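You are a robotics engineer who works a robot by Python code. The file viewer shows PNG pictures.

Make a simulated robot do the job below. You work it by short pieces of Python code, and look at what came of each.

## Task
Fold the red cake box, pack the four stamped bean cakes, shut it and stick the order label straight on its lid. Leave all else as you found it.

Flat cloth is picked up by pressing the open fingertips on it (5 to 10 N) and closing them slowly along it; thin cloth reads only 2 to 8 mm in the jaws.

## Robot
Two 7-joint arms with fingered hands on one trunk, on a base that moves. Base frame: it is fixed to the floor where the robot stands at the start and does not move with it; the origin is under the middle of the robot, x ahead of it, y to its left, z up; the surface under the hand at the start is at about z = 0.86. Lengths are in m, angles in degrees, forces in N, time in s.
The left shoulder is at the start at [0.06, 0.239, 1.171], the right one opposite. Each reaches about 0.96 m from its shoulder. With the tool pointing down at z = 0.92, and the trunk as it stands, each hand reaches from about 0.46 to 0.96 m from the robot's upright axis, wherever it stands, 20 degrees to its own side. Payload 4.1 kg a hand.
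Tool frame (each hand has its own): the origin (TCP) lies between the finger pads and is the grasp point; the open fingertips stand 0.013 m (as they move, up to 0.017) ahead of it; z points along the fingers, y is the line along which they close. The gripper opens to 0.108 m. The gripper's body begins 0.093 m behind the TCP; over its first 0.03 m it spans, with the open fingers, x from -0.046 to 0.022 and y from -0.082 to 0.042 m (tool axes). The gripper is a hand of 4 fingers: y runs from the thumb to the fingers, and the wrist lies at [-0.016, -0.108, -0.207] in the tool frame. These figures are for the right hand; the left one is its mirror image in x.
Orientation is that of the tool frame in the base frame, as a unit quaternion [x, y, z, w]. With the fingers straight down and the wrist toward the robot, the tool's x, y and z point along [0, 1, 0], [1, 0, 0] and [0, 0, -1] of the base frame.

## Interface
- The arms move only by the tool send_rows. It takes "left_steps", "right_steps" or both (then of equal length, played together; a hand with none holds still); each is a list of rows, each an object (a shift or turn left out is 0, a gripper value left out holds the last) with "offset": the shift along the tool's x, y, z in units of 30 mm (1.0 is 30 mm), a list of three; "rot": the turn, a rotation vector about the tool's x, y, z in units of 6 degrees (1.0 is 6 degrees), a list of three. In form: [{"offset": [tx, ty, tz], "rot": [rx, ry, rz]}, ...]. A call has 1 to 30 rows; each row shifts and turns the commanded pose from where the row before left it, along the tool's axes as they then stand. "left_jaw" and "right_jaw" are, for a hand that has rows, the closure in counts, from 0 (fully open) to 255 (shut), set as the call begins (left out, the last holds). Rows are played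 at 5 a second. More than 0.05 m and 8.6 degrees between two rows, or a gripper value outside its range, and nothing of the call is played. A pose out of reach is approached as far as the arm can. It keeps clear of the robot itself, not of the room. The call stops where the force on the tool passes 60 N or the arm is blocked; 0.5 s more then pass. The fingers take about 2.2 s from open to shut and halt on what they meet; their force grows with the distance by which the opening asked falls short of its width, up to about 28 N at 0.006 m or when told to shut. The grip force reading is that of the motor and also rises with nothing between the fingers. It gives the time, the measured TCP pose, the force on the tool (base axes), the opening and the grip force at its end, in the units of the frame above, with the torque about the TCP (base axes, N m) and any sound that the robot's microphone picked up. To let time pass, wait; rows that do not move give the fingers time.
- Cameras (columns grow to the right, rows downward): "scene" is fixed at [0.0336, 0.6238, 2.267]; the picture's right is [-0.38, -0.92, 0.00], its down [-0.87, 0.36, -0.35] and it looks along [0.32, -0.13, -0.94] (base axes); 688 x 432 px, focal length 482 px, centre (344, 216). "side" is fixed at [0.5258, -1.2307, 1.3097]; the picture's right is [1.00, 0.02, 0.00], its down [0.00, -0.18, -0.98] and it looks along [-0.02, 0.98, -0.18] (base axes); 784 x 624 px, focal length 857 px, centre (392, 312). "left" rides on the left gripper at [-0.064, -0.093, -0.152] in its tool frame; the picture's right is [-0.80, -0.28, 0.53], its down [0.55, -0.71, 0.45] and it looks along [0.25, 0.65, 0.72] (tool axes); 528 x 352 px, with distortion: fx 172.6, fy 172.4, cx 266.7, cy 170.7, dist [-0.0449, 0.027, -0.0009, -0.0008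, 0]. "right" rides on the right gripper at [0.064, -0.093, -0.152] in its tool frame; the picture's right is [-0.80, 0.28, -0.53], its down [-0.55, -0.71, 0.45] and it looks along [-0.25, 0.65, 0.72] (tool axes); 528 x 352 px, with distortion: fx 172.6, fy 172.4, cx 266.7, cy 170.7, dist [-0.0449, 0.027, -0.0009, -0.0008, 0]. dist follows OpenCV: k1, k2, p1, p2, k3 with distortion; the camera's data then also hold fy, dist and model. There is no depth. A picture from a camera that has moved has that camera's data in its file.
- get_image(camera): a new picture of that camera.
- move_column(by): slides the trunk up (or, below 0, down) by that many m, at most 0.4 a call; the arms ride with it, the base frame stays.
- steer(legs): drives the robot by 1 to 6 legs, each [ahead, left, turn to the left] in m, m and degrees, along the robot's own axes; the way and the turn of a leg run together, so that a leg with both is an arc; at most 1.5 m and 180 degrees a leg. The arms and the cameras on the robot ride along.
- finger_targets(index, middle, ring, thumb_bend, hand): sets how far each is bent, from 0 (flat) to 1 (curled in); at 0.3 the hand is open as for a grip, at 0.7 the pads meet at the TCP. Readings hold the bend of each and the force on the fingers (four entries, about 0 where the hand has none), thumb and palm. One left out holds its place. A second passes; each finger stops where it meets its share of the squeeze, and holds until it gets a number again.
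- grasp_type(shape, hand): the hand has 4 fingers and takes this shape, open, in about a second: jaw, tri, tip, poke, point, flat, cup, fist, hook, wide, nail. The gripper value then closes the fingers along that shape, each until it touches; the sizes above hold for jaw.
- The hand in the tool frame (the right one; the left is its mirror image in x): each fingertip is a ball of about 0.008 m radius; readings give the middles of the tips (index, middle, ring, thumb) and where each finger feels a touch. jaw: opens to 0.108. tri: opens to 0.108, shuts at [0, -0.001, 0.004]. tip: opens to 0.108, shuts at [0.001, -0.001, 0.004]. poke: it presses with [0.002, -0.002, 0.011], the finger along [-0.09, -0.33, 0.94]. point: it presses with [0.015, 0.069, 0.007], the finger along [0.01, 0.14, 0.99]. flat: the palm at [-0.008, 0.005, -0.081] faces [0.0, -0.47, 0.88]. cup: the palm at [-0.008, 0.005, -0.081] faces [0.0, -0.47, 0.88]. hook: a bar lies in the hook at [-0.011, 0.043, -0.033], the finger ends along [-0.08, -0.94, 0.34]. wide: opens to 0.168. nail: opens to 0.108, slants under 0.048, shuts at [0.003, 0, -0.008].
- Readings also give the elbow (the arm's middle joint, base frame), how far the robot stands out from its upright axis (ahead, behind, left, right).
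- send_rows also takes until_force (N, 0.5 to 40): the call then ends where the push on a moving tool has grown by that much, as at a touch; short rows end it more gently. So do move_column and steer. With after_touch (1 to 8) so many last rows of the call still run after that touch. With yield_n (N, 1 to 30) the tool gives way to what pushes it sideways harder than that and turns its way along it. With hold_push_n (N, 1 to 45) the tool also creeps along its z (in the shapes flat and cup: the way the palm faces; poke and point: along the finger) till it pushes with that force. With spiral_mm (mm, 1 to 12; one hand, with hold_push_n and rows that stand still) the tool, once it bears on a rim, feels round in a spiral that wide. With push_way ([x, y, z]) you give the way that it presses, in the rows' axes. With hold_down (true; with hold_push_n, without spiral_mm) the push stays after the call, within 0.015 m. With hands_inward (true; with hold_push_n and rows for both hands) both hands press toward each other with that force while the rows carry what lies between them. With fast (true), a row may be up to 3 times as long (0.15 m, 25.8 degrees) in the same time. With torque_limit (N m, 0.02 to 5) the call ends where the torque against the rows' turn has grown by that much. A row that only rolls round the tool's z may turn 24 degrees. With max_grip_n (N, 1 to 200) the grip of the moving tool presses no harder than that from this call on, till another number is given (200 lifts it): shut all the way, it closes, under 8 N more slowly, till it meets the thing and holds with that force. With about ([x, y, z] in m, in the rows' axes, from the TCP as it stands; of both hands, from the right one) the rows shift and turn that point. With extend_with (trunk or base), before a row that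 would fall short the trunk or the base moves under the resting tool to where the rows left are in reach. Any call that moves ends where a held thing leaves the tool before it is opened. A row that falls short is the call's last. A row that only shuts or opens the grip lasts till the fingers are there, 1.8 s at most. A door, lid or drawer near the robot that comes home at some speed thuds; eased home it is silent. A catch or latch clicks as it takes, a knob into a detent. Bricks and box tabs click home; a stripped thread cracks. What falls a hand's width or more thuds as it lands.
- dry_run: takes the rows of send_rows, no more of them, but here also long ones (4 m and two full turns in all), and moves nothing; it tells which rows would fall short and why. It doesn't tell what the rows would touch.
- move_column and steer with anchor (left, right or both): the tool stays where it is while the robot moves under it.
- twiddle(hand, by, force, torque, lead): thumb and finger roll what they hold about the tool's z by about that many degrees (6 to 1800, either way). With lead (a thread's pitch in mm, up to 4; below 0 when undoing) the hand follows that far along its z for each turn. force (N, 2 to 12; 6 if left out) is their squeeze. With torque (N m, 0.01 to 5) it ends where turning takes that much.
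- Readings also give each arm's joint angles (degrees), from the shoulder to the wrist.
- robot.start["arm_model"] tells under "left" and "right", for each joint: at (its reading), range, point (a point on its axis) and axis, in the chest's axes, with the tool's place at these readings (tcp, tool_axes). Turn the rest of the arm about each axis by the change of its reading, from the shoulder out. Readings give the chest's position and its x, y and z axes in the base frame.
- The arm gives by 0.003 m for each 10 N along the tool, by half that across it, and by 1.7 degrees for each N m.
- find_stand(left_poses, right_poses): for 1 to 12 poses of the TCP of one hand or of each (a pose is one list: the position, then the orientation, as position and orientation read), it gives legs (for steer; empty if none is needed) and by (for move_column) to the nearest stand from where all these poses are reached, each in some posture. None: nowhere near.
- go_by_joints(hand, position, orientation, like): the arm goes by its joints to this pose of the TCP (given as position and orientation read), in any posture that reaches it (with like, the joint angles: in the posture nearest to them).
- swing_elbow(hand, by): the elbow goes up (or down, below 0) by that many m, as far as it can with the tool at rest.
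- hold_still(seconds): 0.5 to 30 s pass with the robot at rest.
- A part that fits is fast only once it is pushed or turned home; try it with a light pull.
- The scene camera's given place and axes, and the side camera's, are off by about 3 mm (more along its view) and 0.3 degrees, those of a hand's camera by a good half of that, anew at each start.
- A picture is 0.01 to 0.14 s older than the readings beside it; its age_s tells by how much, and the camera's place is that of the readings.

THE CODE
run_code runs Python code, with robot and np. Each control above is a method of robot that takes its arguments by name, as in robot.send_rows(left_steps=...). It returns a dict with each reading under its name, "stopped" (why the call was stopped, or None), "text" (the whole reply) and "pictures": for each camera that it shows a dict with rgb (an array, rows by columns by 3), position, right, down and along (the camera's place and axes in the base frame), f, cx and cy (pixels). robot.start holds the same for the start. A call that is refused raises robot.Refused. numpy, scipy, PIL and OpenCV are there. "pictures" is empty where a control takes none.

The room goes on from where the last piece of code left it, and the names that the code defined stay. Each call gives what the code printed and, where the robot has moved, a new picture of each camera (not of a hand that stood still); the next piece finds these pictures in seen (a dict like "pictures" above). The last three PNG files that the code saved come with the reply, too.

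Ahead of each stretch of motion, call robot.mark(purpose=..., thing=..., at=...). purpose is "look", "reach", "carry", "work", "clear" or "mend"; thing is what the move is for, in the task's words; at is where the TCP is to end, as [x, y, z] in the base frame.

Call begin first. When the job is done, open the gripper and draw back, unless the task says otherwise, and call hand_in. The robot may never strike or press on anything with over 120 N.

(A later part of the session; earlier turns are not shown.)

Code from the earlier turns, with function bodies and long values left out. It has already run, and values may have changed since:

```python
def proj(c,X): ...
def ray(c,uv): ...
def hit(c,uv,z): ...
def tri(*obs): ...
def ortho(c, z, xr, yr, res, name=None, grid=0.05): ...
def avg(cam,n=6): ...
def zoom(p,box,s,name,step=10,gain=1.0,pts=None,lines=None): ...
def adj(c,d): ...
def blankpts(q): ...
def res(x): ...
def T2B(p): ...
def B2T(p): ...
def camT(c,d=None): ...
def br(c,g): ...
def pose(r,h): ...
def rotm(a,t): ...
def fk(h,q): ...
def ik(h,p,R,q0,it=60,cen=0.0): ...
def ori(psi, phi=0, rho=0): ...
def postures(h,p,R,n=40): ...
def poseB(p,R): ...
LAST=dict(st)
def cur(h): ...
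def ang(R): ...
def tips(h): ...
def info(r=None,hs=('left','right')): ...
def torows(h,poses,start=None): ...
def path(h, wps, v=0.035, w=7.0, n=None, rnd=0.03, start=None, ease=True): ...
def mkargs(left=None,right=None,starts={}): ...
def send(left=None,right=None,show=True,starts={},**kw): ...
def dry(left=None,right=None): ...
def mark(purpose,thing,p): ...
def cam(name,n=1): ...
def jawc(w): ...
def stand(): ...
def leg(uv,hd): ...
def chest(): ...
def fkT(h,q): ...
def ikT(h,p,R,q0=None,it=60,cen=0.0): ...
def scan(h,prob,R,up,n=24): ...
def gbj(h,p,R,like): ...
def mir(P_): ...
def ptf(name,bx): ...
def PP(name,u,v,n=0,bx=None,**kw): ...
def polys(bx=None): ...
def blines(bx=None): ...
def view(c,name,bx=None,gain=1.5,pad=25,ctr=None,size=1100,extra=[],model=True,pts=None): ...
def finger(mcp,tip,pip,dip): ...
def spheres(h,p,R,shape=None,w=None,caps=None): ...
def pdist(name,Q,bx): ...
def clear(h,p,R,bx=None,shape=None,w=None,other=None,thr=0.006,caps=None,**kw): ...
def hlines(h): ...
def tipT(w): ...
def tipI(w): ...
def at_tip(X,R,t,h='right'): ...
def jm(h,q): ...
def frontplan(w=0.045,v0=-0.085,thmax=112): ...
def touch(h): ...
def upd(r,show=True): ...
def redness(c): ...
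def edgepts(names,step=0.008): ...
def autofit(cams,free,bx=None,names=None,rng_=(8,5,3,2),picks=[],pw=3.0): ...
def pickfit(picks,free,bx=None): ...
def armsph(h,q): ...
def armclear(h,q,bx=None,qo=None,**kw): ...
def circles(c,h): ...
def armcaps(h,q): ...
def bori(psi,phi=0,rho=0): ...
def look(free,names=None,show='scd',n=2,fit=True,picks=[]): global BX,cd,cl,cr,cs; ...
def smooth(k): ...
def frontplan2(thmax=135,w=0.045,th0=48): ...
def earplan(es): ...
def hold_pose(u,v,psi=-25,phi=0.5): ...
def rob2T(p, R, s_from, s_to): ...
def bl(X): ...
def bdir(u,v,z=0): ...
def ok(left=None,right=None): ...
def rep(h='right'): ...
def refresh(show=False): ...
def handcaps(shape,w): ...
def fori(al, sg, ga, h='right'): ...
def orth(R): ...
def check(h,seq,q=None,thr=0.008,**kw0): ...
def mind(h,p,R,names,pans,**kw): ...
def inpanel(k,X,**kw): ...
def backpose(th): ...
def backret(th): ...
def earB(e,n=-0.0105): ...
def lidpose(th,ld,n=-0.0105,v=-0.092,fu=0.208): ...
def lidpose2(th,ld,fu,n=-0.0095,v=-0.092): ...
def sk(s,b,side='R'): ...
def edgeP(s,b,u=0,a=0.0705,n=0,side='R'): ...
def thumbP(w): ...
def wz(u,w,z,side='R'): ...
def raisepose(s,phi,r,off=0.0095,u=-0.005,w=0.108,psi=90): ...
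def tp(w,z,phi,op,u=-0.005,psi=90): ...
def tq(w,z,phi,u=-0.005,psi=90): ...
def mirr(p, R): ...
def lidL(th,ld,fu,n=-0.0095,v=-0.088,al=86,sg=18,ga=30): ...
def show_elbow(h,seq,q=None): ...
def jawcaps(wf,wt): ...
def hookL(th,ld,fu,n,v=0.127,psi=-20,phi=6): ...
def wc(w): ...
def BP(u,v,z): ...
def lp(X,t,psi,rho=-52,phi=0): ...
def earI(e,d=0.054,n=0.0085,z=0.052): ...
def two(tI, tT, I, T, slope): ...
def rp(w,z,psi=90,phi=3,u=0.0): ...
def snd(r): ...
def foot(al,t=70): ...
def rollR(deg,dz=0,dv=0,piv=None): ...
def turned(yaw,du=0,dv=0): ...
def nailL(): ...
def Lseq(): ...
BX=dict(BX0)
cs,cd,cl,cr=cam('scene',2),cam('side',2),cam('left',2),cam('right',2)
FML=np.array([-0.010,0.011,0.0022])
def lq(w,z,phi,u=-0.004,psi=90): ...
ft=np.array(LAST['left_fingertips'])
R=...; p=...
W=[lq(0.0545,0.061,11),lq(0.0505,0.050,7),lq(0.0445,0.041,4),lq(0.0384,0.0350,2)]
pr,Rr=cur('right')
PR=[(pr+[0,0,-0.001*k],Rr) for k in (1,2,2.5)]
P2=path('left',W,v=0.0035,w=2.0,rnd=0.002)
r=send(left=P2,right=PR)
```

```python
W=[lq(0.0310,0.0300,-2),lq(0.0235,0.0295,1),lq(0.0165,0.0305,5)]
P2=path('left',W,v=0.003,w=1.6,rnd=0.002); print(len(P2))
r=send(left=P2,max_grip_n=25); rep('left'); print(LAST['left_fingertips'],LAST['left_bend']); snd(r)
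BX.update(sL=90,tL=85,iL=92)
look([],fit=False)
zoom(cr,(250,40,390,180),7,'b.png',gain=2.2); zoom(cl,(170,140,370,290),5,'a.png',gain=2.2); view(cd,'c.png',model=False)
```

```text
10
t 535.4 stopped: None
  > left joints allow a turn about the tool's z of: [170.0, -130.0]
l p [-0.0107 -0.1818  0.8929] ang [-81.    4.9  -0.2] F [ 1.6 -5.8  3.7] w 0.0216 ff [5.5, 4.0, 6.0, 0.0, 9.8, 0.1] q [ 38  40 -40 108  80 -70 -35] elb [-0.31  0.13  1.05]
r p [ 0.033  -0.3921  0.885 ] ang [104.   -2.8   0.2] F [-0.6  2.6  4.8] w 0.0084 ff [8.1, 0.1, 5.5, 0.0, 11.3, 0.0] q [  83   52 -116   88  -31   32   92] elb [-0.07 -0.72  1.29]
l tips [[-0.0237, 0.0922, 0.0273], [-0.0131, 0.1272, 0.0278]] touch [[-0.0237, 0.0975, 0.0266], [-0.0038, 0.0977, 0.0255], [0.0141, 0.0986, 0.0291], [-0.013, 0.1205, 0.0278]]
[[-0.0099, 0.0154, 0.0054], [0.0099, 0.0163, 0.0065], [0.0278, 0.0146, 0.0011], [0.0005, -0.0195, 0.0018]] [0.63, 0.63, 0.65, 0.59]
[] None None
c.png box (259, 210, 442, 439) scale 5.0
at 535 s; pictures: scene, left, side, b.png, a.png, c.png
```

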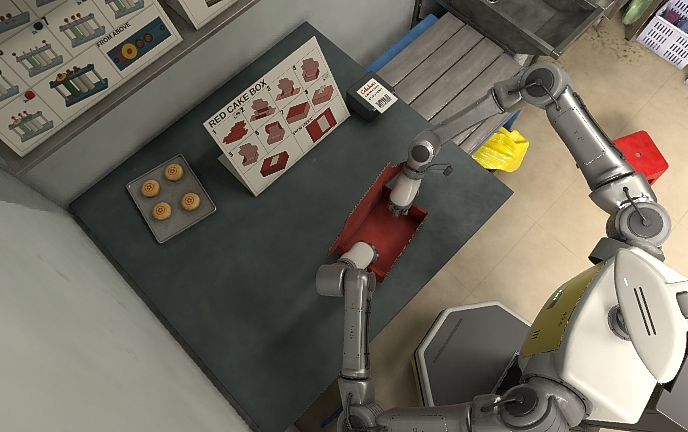

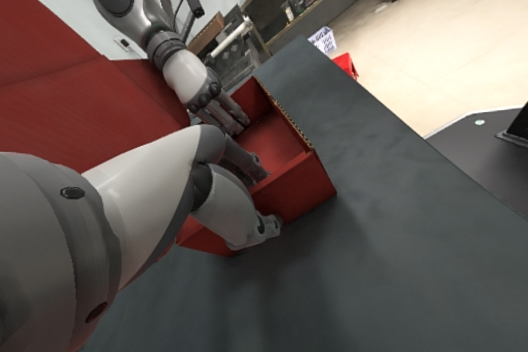

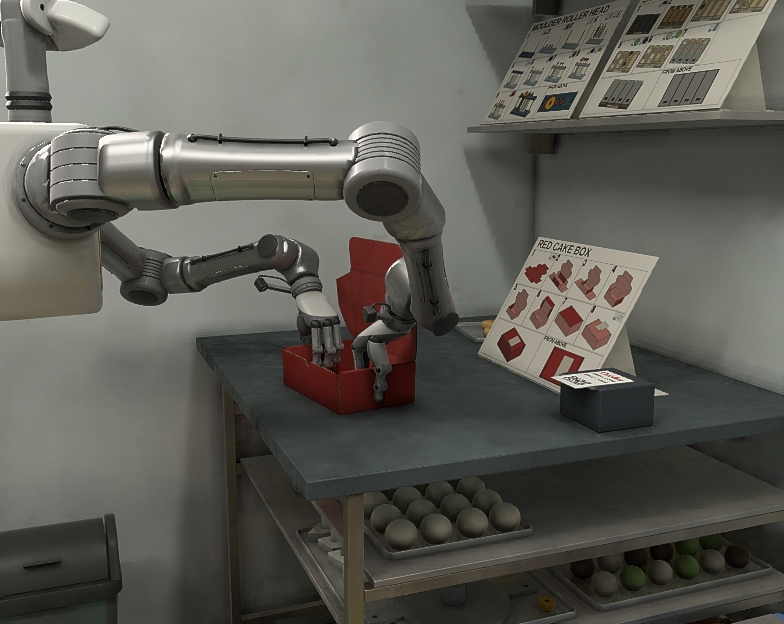

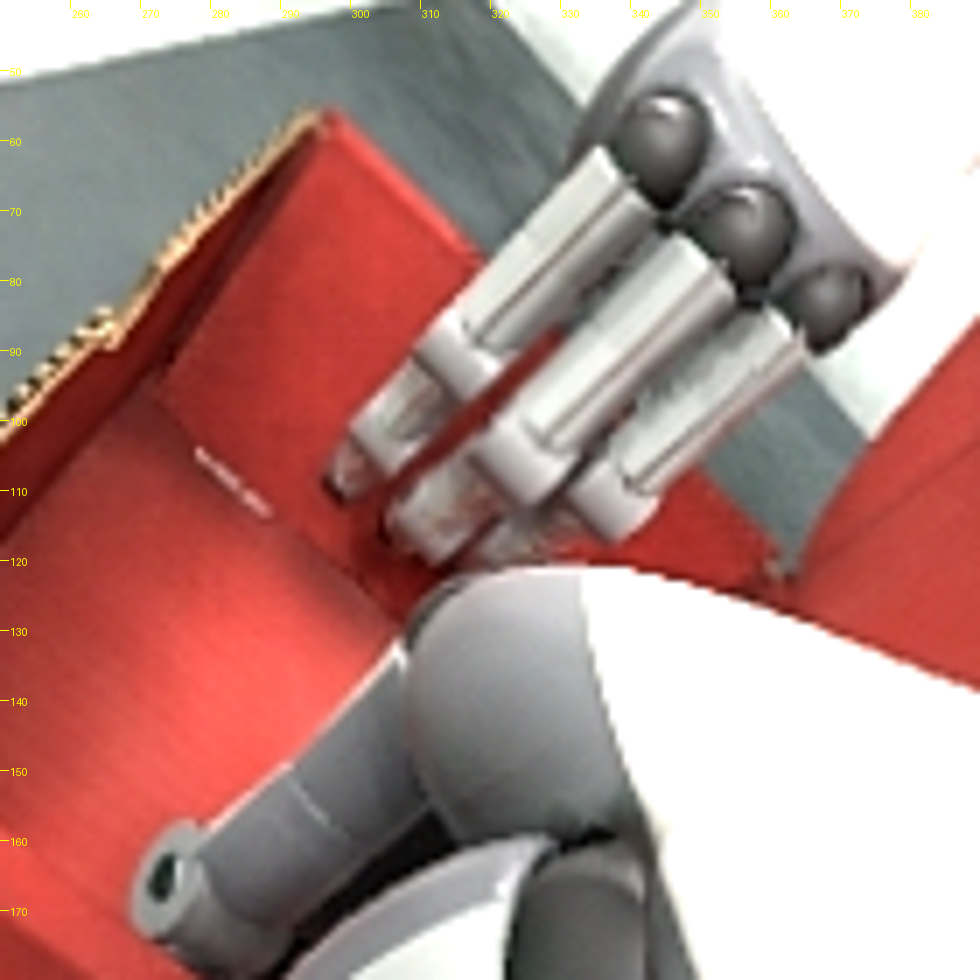

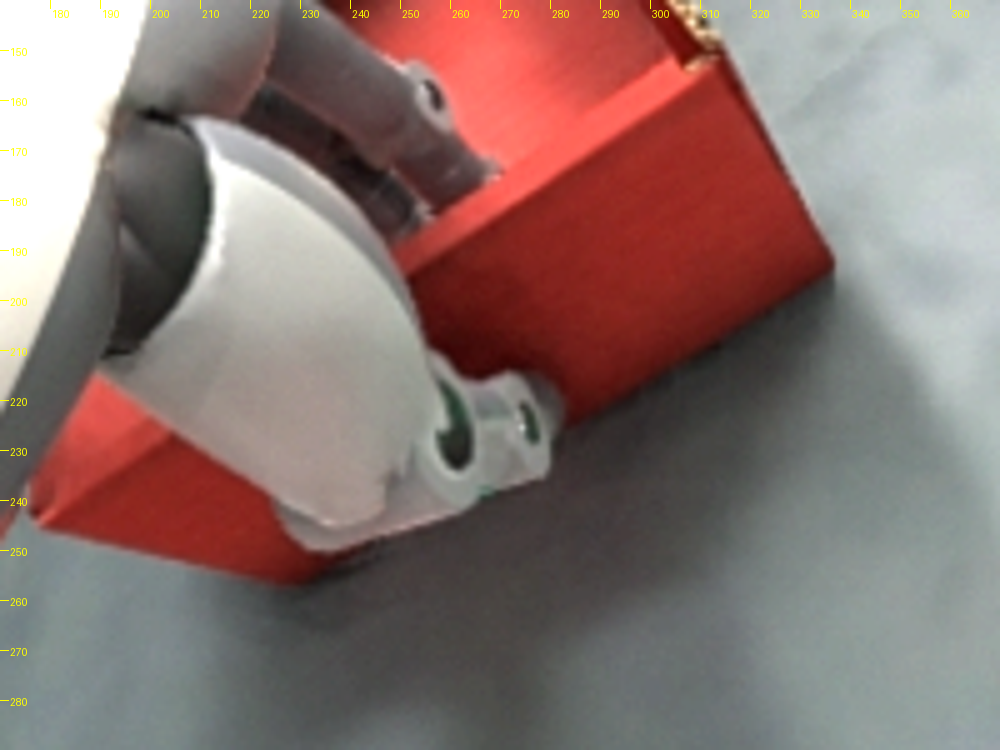

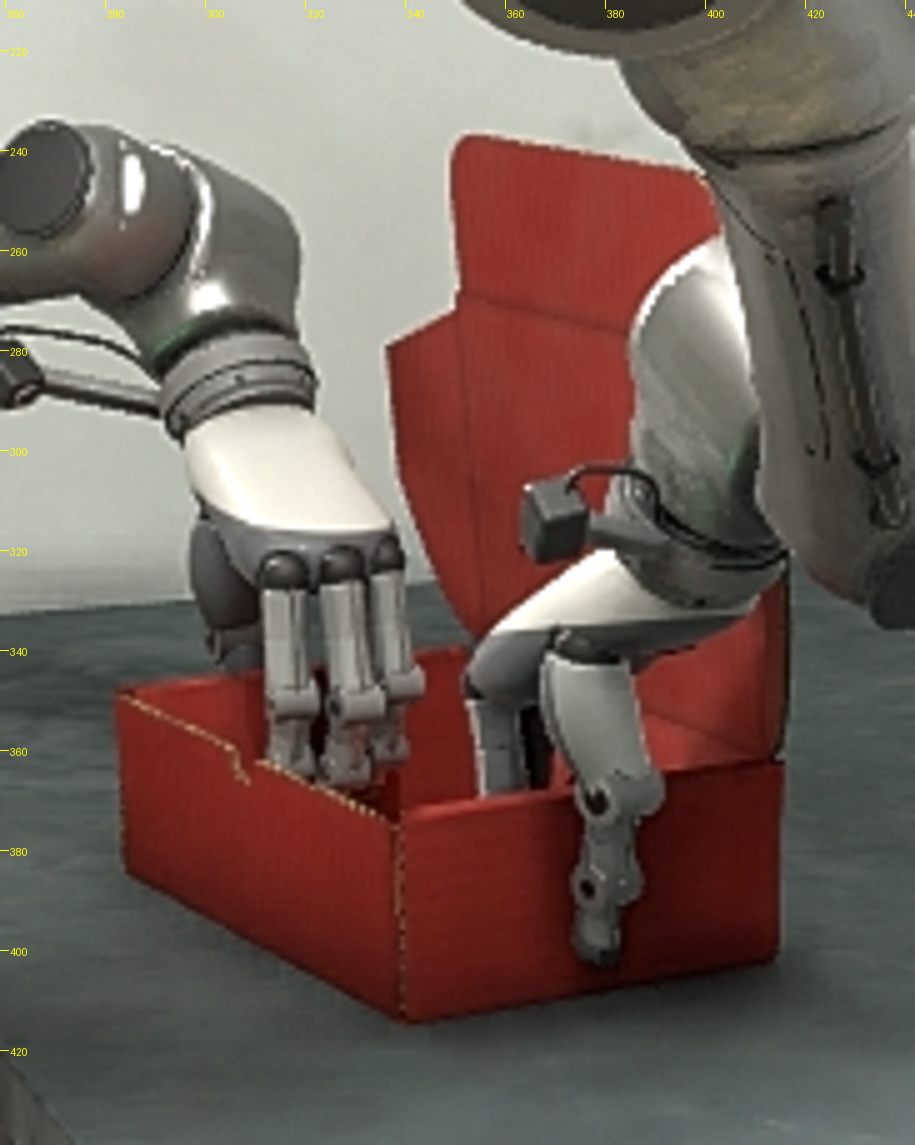

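```python
def rollL(deg,dz=0,dv=0):
    p,R=cur('left'); X=p+R@np.array(LAST['left_fingertips'][3]); Q=rotm(bdir(1,0,0),np.radians(-deg))
    return (X+Q@(p-X)+bdir(0,dv,dz),Q@R)
r=upd(robot.finger_targets(hand='left',thumb_bend=0.92),False)
P2=[rollL(a,dz=z,dv=v) for a,z,v in [(1,0.001,0),(2.5,0.002,0),(4,0.002,0.0005),(5.5,0.002,0.0015),(7,0.002,0.003),(8.5,0.002,0.0045),(10,0.002,0.006),(11,0.002,0.007)]]
print(P2[-1][1][:,2]@bdir(0,-1,0))
r=send(left=P2,max_grip_n=200); rep('left'); print(LAST['left_fingertips'],LAST['left_bend']); snd(r)
look([],fit=False)
zoom(cr,(250,40,390,180),7,'b.png',gain=2.2); view(cd,'c.png',model=False)
```

```text
0.2760362693409538
t 538.4 stopped: None
  > left joints allow a turn about the tool's z of: [160.0, -140.0]
l p [-0.0127 -0.1721  0.8956] ang [-81.5  15.9  -0.3] F [ 1.5 -9.   1.2] w 0.0191 ff [4.1, 3.4, 6.9, 0.1, 6.5, 0.0] q [ 33  40 -34 106  90 -67 -45] elb [-0.33  0.13  1.03]
r p [ 0.0324 -0.3898  0.8856] ang [104.   -2.8  -0.1] F [-1.1  7.7  4.5] w 0.0087 ff [10.0, 0.2, 7.1, 0.0, 9.7, 0.0] q [  83   51 -116   88  -31   32   92] elb [-0.07 -0.72  1.29]
l tips [[-0.0233, 0.1016, 0.0332], [-0.0121, 0.1318, 0.0229]] touch [[-0.0245, 0.1068, 0.0315], [-0.0052, 0.1071, 0.0324], [0.0133, 0.1086, 0.0367], [-0.0128, 0.1268, 0.0231]]
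[[-0.0089, 0.0155, 0.0053], [0.0102, 0.0148, 0.006], [0.027, 0.0132, -0.0003], [0.0019, -0.0165, 0.0068]] [0.63, 0.63, 0.66, 0.7]
[] None None
c.png box (259, 210, 442, 439) scale 5.0
at 538 s; pictures: scene, left, side, b.png, c.png
```

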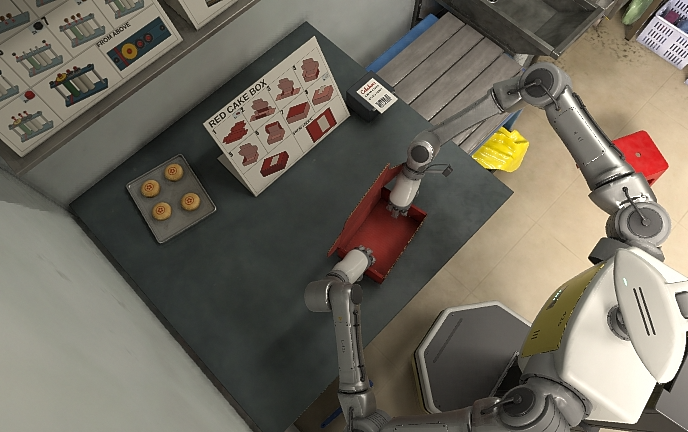

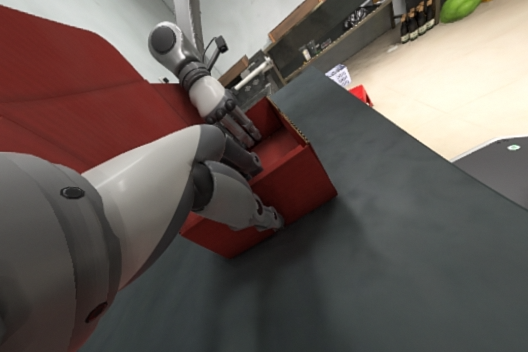

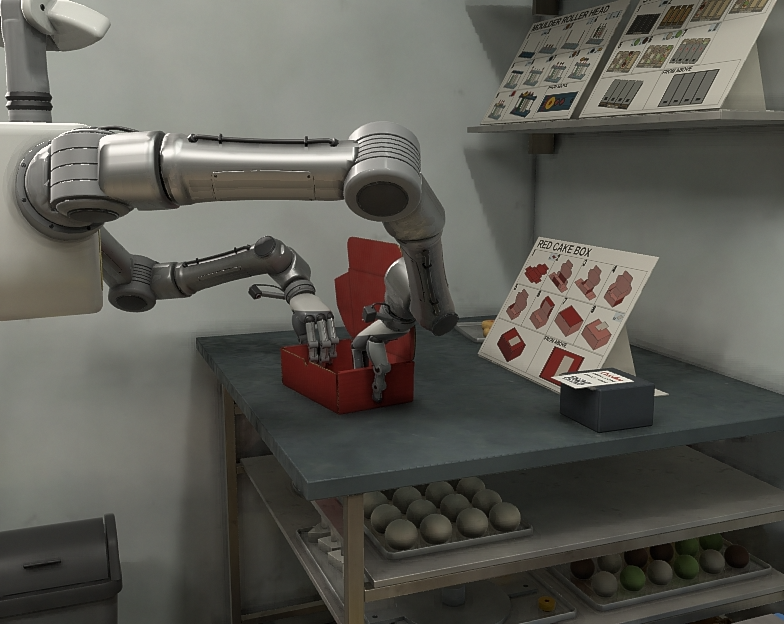

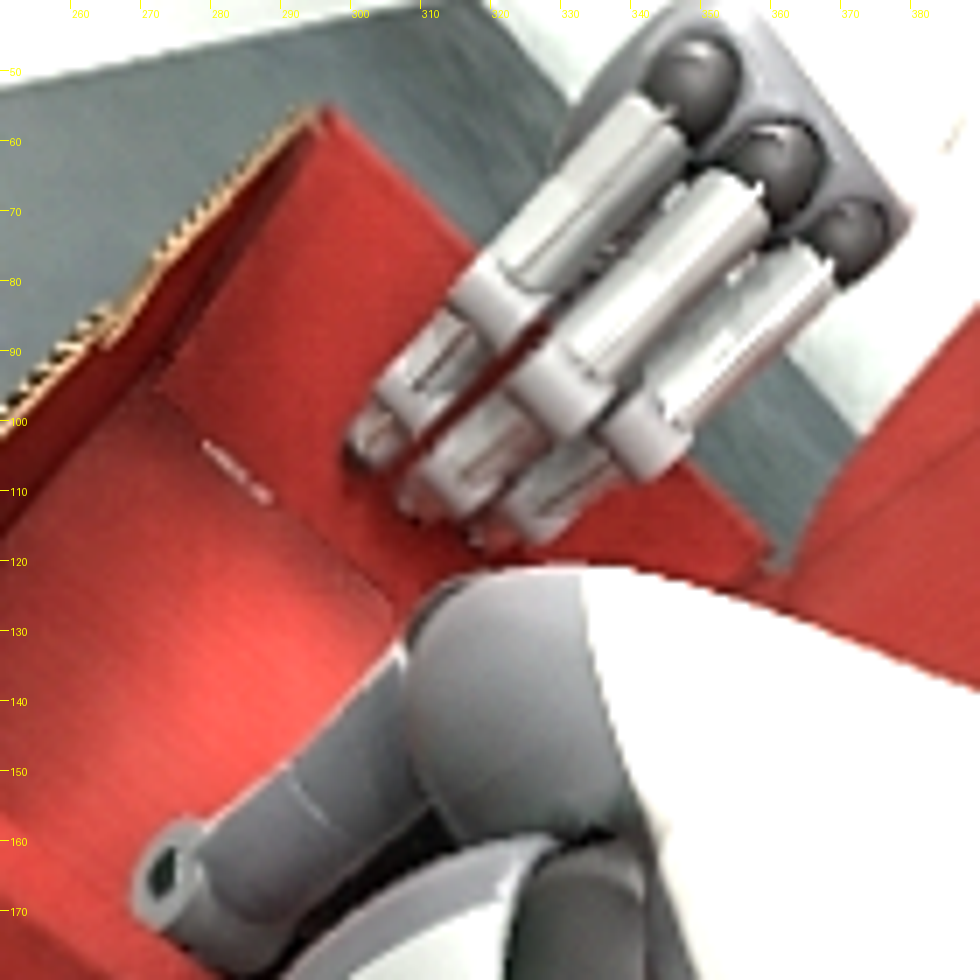

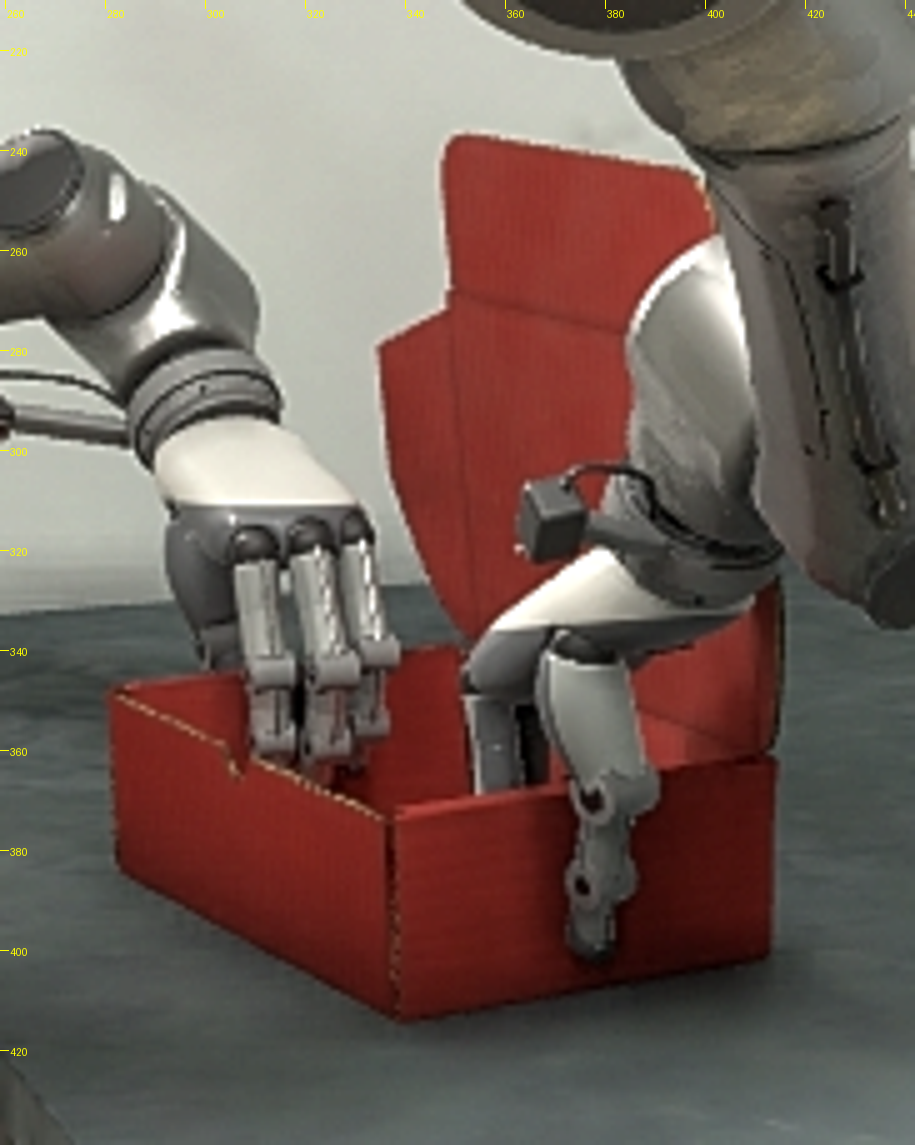

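```python
r=upd(robot.finger_targets(hand='left',thumb_bend=0.95)); rep('left'); print(LAST['left_fingertips'],LAST['left_bend']); snd(r)
look([],fit=False)
zoom(cr,(250,40,390,180),7,'b.png',gain=2.2); zoom(cl,(170,120,370,290),5,'a.png',gain=2.2)
```

```text
t 539.3 stopped: None
l p [-0.0125 -0.1726  0.895 ] ang [-81.4  16.2   0.1] F [ 0.8 -6.8  0.7] w 0.0181 ff [5.3, 5.1, 9.4, 0.0, 12.8, 0.0] q [ 33  41 -33 106  90 -66 -46] elb [-0.34  0.14  1.03]
r p [ 0.0325 -0.39    0.8856] ang [104.   -2.8  -0.1] F [-0.6  6.5  4. ] w 0.0086 ff [9.4, 0.1, 7.2, 0.0, 9.8, 0.1] q [  83   51 -116   88  -31   32   92] elb [-0.07 -0.72  1.29]
l tips [[-0.0232, 0.101, 0.0326], [-0.0143, 0.1295, 0.0243]] touch [[-0.023, 0.1063, 0.0317], [-0.0056, 0.1069, 0.0314], [0.0126, 0.1072, 0.0349], [-0.0137, 0.1249, 0.0236]]
[[-0.0089, 0.0155, 0.0053], [0.0093, 0.016, 0.0049], [0.0259, 0.015, 0.0016], [-0.0004, -0.0143, 0.0053]] [0.62, 0.63, 0.64, 0.7]
[] None None
at 539 s; pictures: scene, side, b.png, a.png
```

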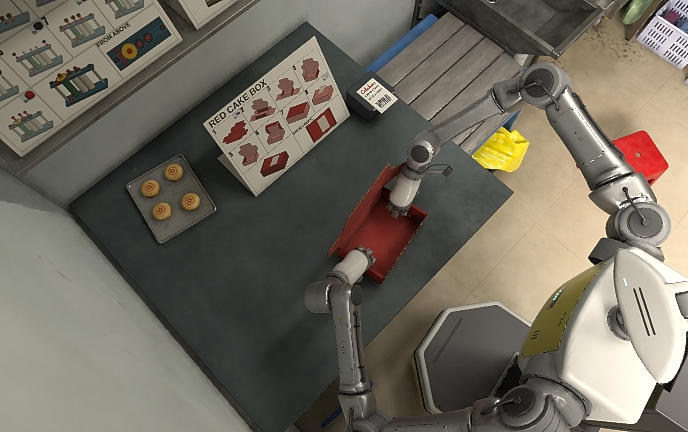

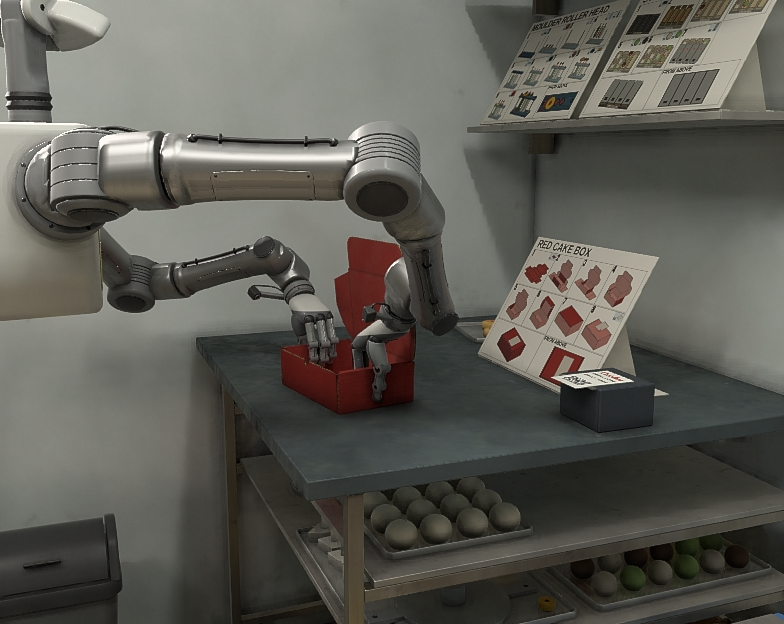

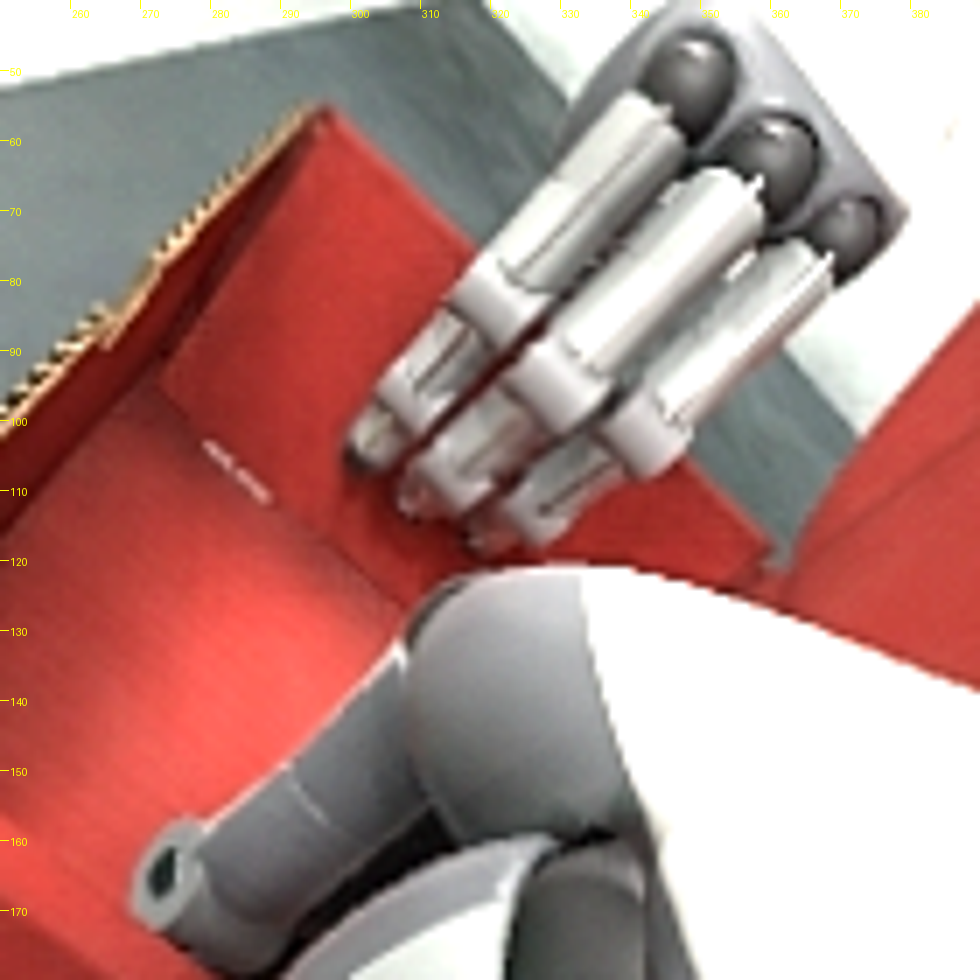

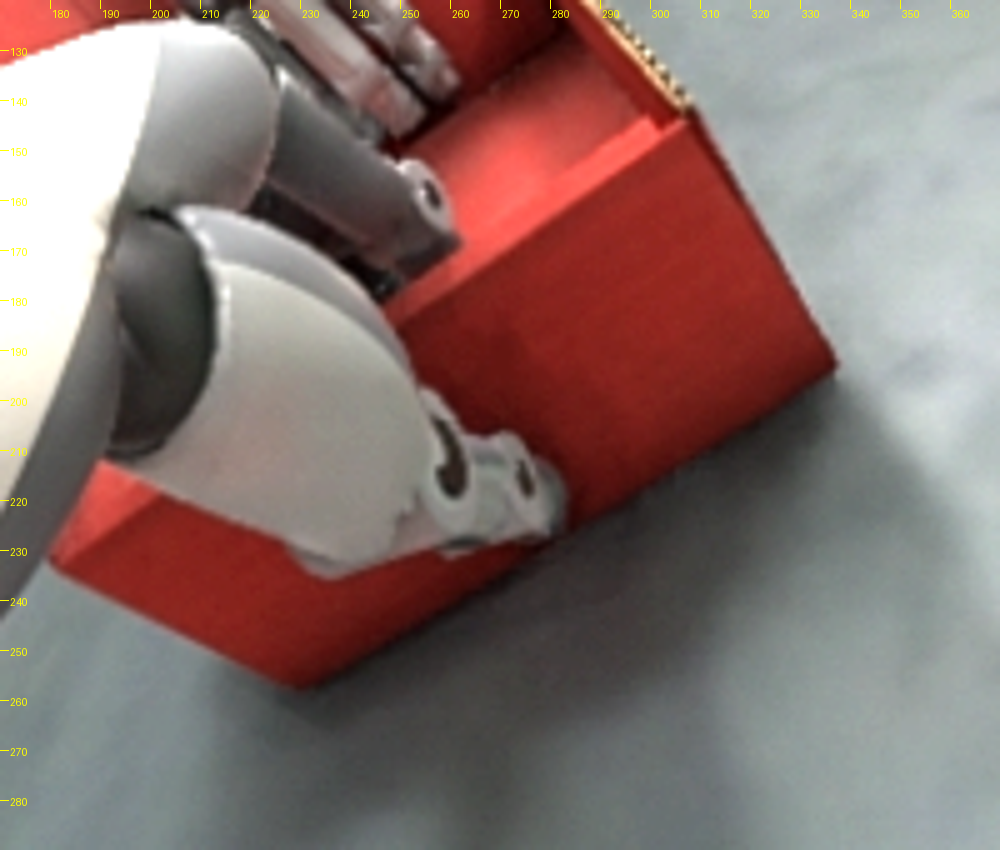

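```python
cs,cd,cl,cr=cam('scene',6),cam('side',4),cam('left',8),cam('right',10)
BX.update(sL=90,tL=75,iL=95,v=-0.282)
b=autofit([cs,cd,cl,cr],['u','v','yaw','front','back','lid'],names=['base','front','back','lid','flap','sR','sL'])
bL=autofit([cl],['u','v','yaw','sL','z'],bx=b,names=['sL','front'])
def foot(al,t=75,bx=None):
    kw=dict(sL=90,tL=t,iL=180-al-t)
    return [[PP('iL',a,0.274,0.0,bx=bx,**kw) for a in (-0.056,-0.025)],[PP('iL',a,0.274,0.0,bx=bx,**kw) for a in (0.025,0.056)]]
zoom(cr,(260,45,330,125),13,'b.png',gain=2.2,lines=foot(0,bx=b)+foot(10,bx=b)+foot(20,bx=b)+blines(b),step=5)
zoom(cl,(250,120,350,220),10,'a.png',gain=2.2,lines=blines(bL))
zoom(cd,(275,330,365,390),11,'c.png',gain=2.4,lines=blines(b))
```

```text
{'u': 0.0182, 'v': -0.2797, 'yaw': 10.7, 'front': 88.4, 'back': 77.3, 'lid': 21.4} n 582 med 0.52
{'u': 0.0194, 'v': -0.2802, 'yaw': 11.0, 'sL': 89.0, 'z': 0.861} n 71 med 0.18
at 539 s; pictures: b.png, a.png, c.png
```

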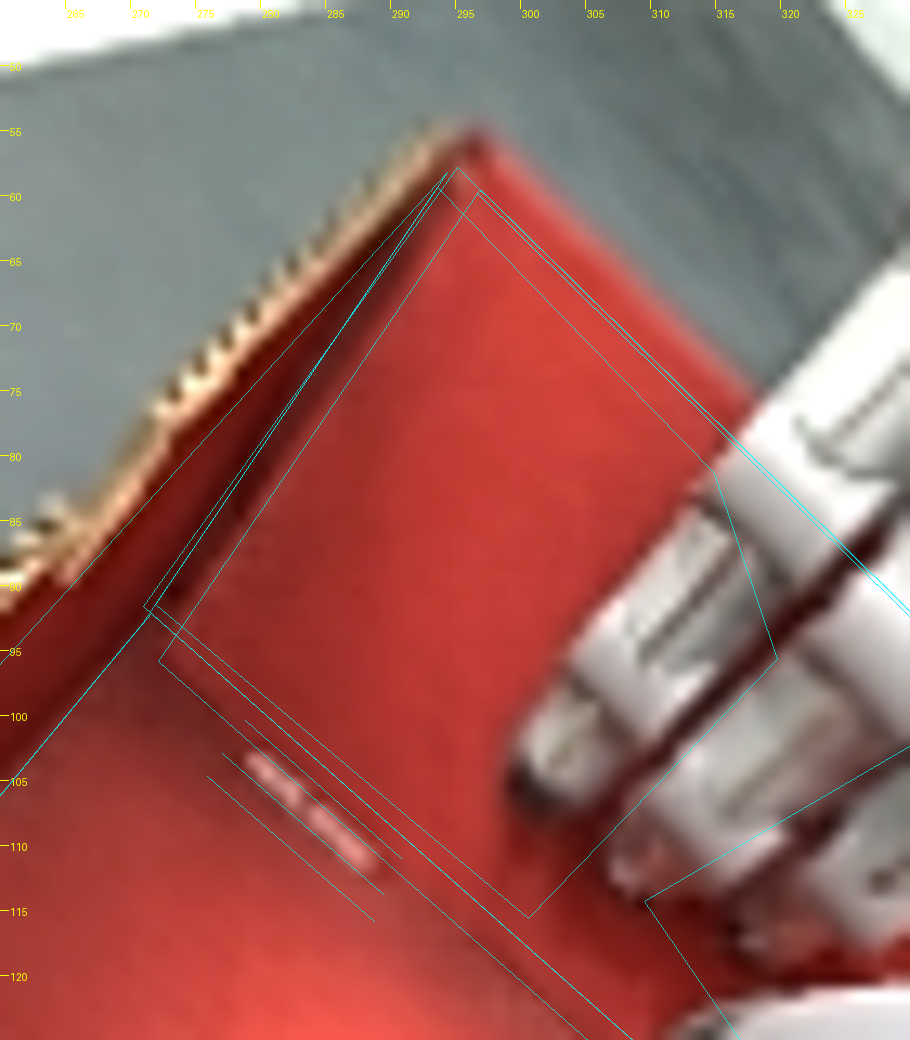

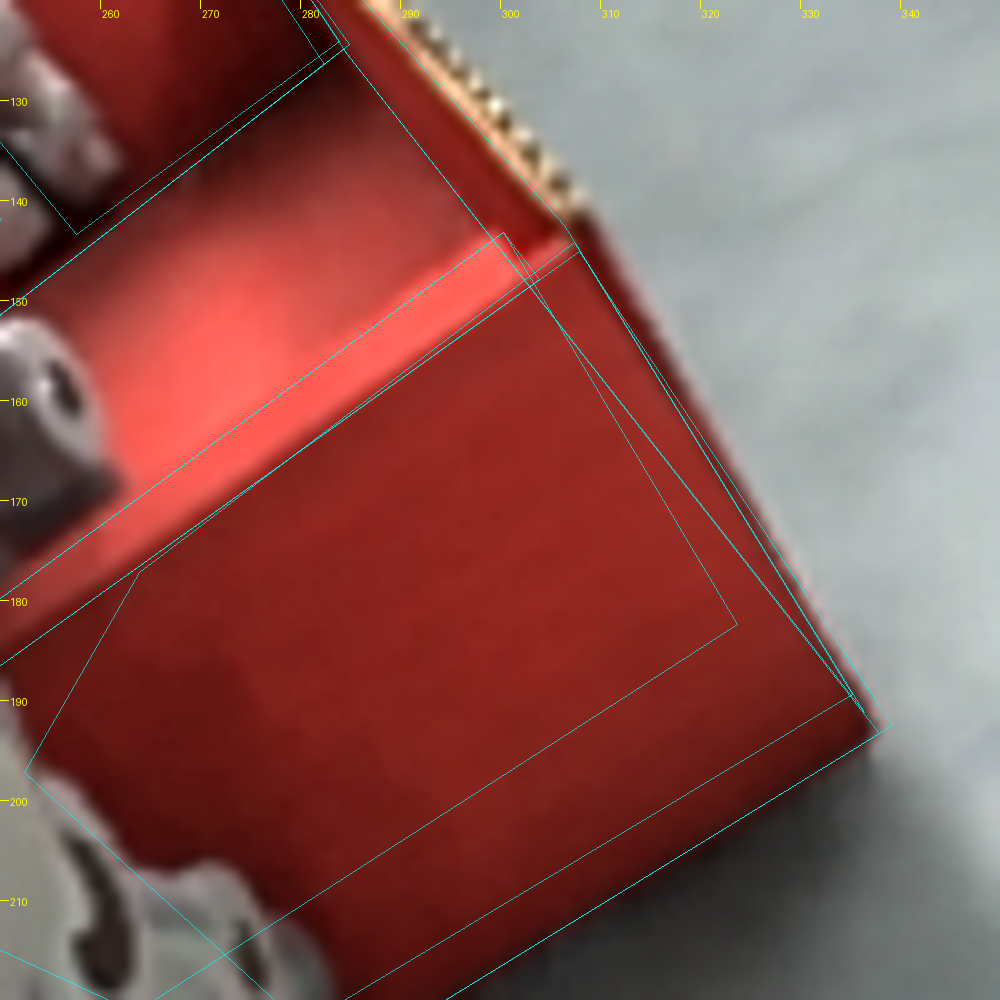

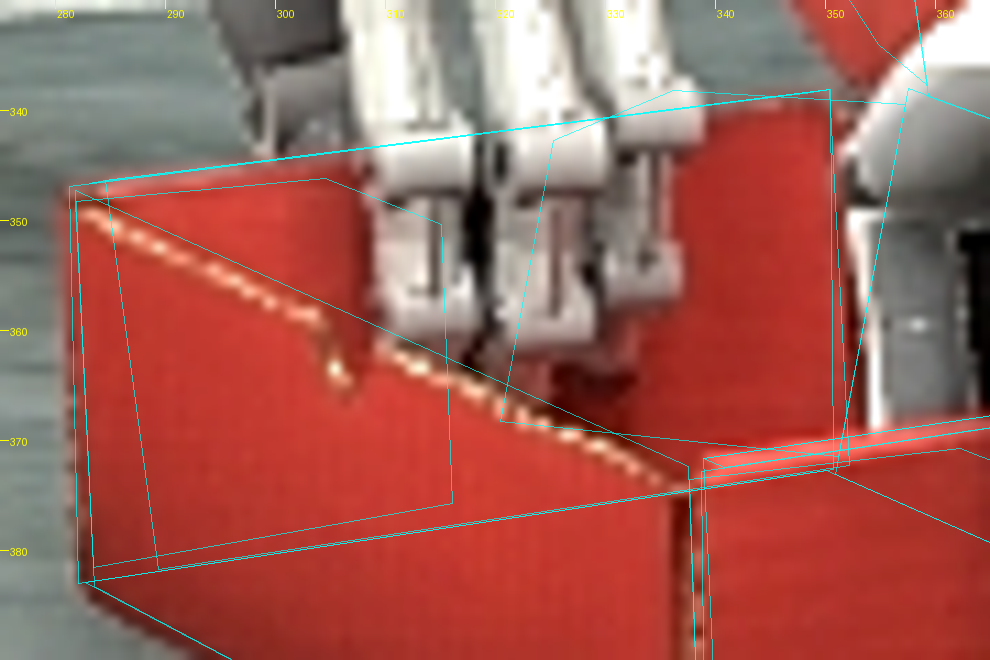

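```python
BX.update(u=0.019,v=-0.280,yaw=10.8,back=84.5,lid=11)
P2=[rollL(a,dz=z,dv=v) for a,z,v in [(1.2,0.0005,-0.0005),(2.4,0.001,-0.001),(3.6,0.0015,-0.001),(4.8,0.002,-0.001),(6,0.002,-0.001),(7,0.002,-0.001)]]
r=send(left=P2); rep('left'); print(LAST['left_fingertips'],LAST['left_bend']); snd(r)
look([],fit=False)
zoom(cr,(250,40,390,180),7,'b.png',gain=2.2); zoom(cl,(170,120,370,290),5,'a.png',gain=2.2); zoom(cd,(275,330,365,390),11,'c.png',gain=2.4)
```

```text
t 540.9 stopped: None
  > left joints allow a turn about the tool's z of: [150.0, -140.0]
l p [-0.0122 -0.17    0.8991] ang [-81.4  22.7  -0.1] F [-0. -4.  0.] w 0.0152 ff [4.3, 3.8, 8.6, 0.0, 12.8, 0.0] q [ 30  40 -30 104  96 -65 -52] elb [-0.35  0.13  1.02]
r p [ 0.0327 -0.3905  0.8856] ang [103.9  -2.9  -0. ] F [-0.4  3.7  4. ] w 0.0087 ff [8.8, 0.0, 6.6, 0.0, 10.8, 0.0] q [  83   52 -116   88  -31   32   92] elb [-0.07 -0.72  1.29]
l tips [[-0.0193, 0.0983, 0.0393], [-0.0096, 0.1247, 0.0278]] touch [[-0.0191, 0.1046, 0.0384], [-0.0011, 0.1042, 0.0383], [0.0164, 0.105, 0.0407], [-0.0097, 0.1194, 0.0279]]
[[-0.0086, 0.0154, 0.0045], [0.0089, 0.0151, 0.0051], [0.0272, 0.0144, 0.0001], [0.0001, -0.0137, 0.0048]] [0.64, 0.65, 0.65, 0.7]
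[] None None
at 541 s; pictures: scene, left, side, b.png, a.png, c.png
```

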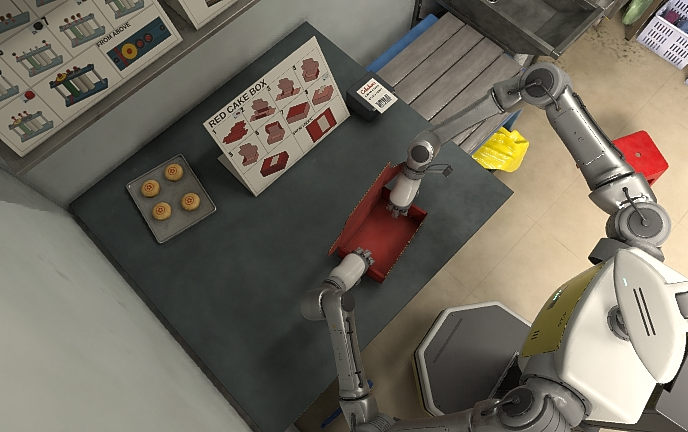

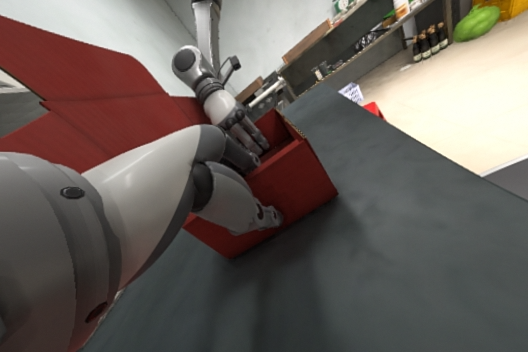

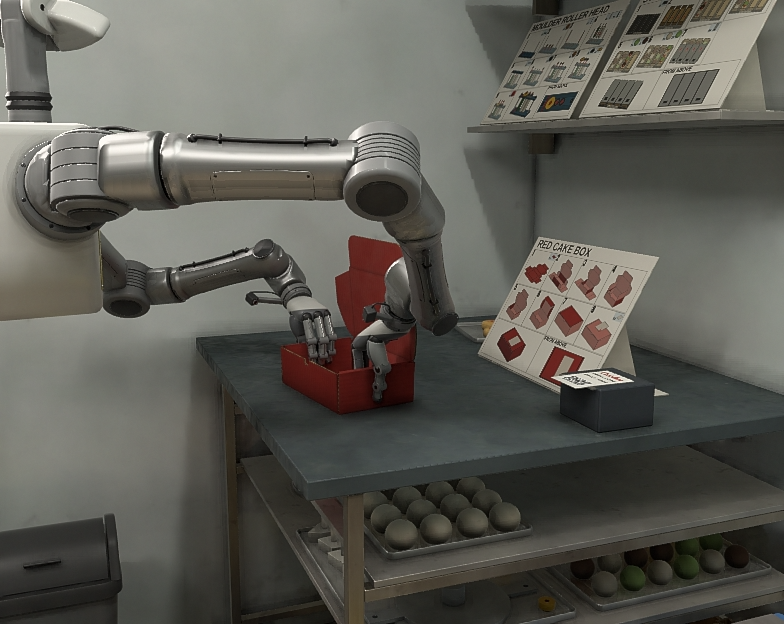

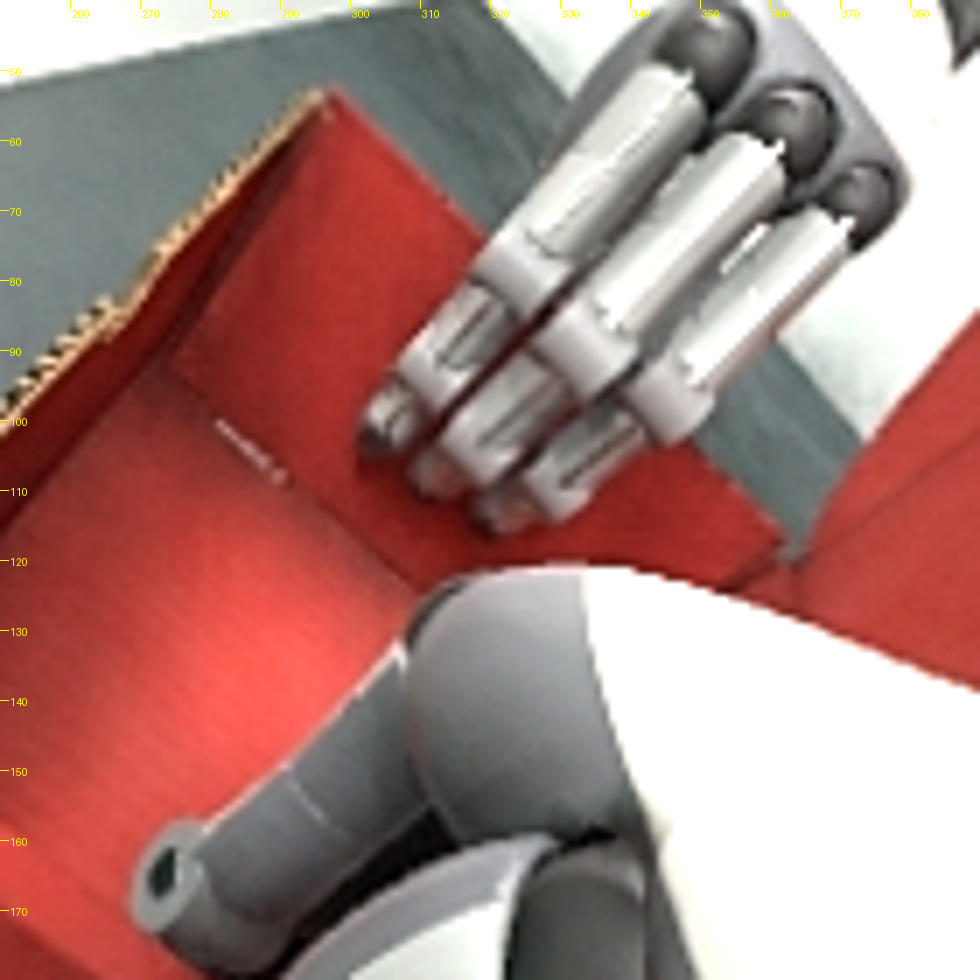

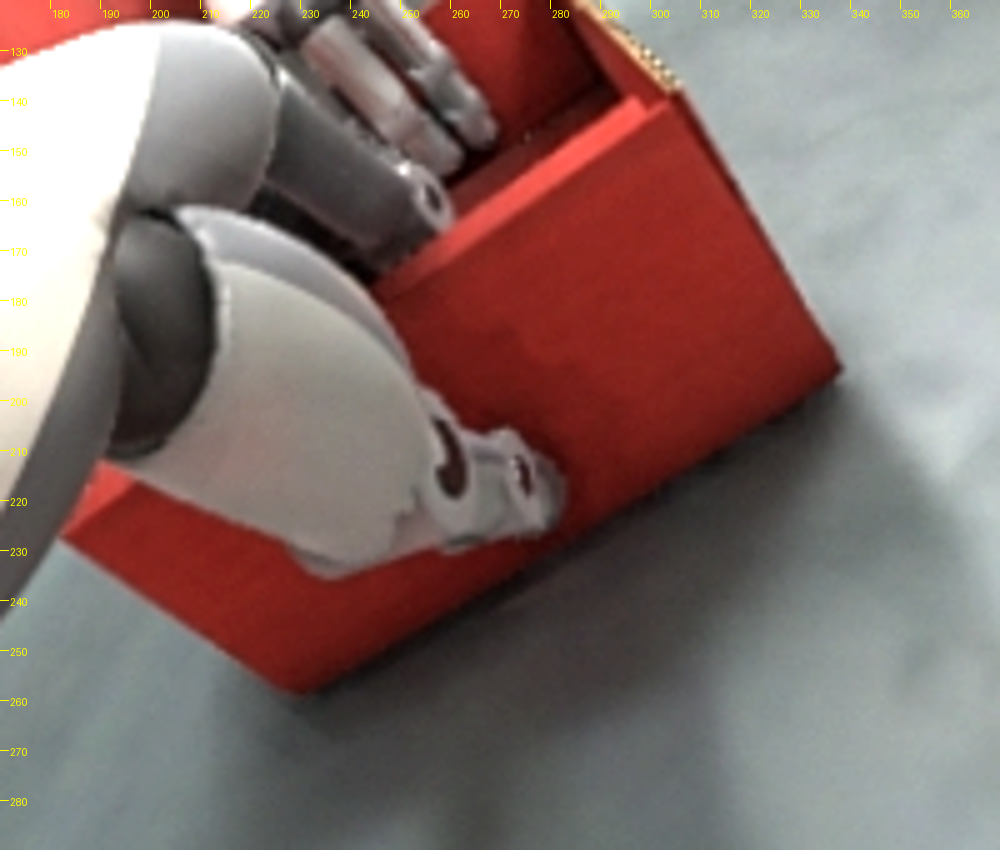

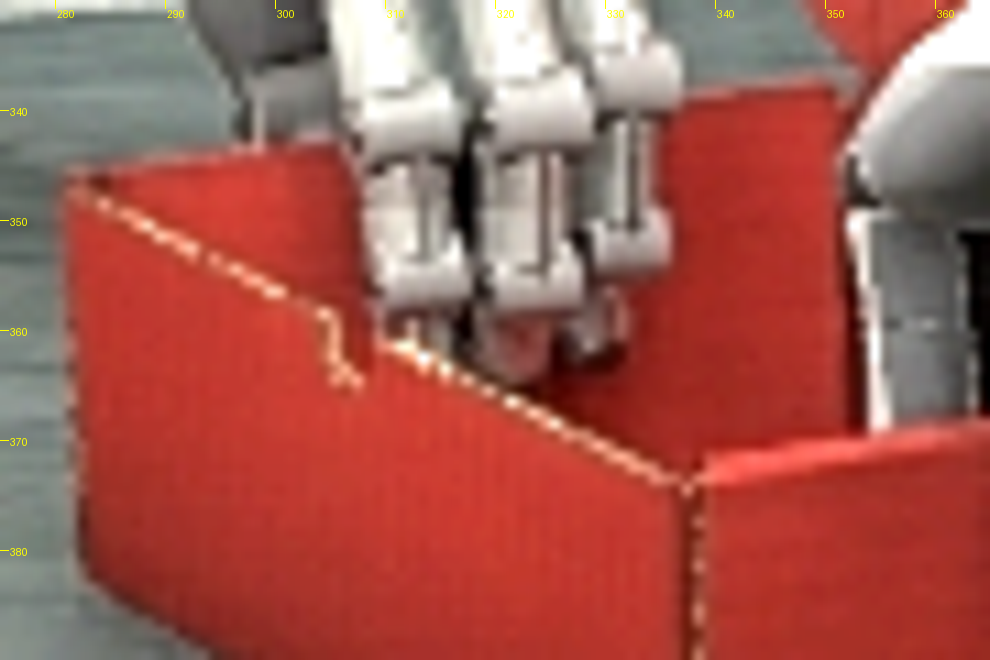

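```python
r=upd(robot.finger_targets(hand='left',index=0.82,middle=0.82,ring=0.82)); rep('left'); print(LAST['left_fingertips'],LAST['left_bend']); snd(r)
look([],fit=False)
zoom(cr,(250,40,390,180),7,'b.png',gain=2.2); zoom(cl,(170,120,370,290),5,'a.png',gain=2.2); zoom(cd,(275,330,365,390),11,'c.png',gain=2.4)
```

```text
t 542.0 stopped: None
l p [-0.0119 -0.1703  0.8991] ang [-81.4  22.7  -0.1] F [ 0.4 -4.5 -0.4] w 0.0103 ff [6.8, 5.5, 8.4, 0.0, 15.6, 0.0] q [ 30  40 -30 104  96 -65 -52] elb [-0.35  0.13  1.02]
r p [ 0.0323 -0.3921  0.8855] ang [103.9  -2.9  -0. ] F [-1.4  4.   5.5] w 0.0086 ff [9.0, 0.1, 6.6, 0.0, 11.0, 0.1] q [  83   52 -116   88  -31   32   92] elb [-0.07 -0.72  1.29]
l tips [[-0.02, 0.1038, 0.0375], [-0.0093, 0.1243, 0.0278]] touch [[-0.0199, 0.1088, 0.0385], [-0.0002, 0.1093, 0.0394], [0.0169, 0.1085, 0.0406], [-0.0084, 0.1186, 0.0282]]
[[-0.0098, 0.0093, 0.0039], [0.0097, 0.0084, 0.0027], [0.0273, 0.0084, -0.0005], [0.0001, -0.0137, 0.0048]] [0.7, 0.7, 0.7, 0.7]
[] None None
at 542 s; pictures: scene, left, side, b.png, a.png, c.png
```

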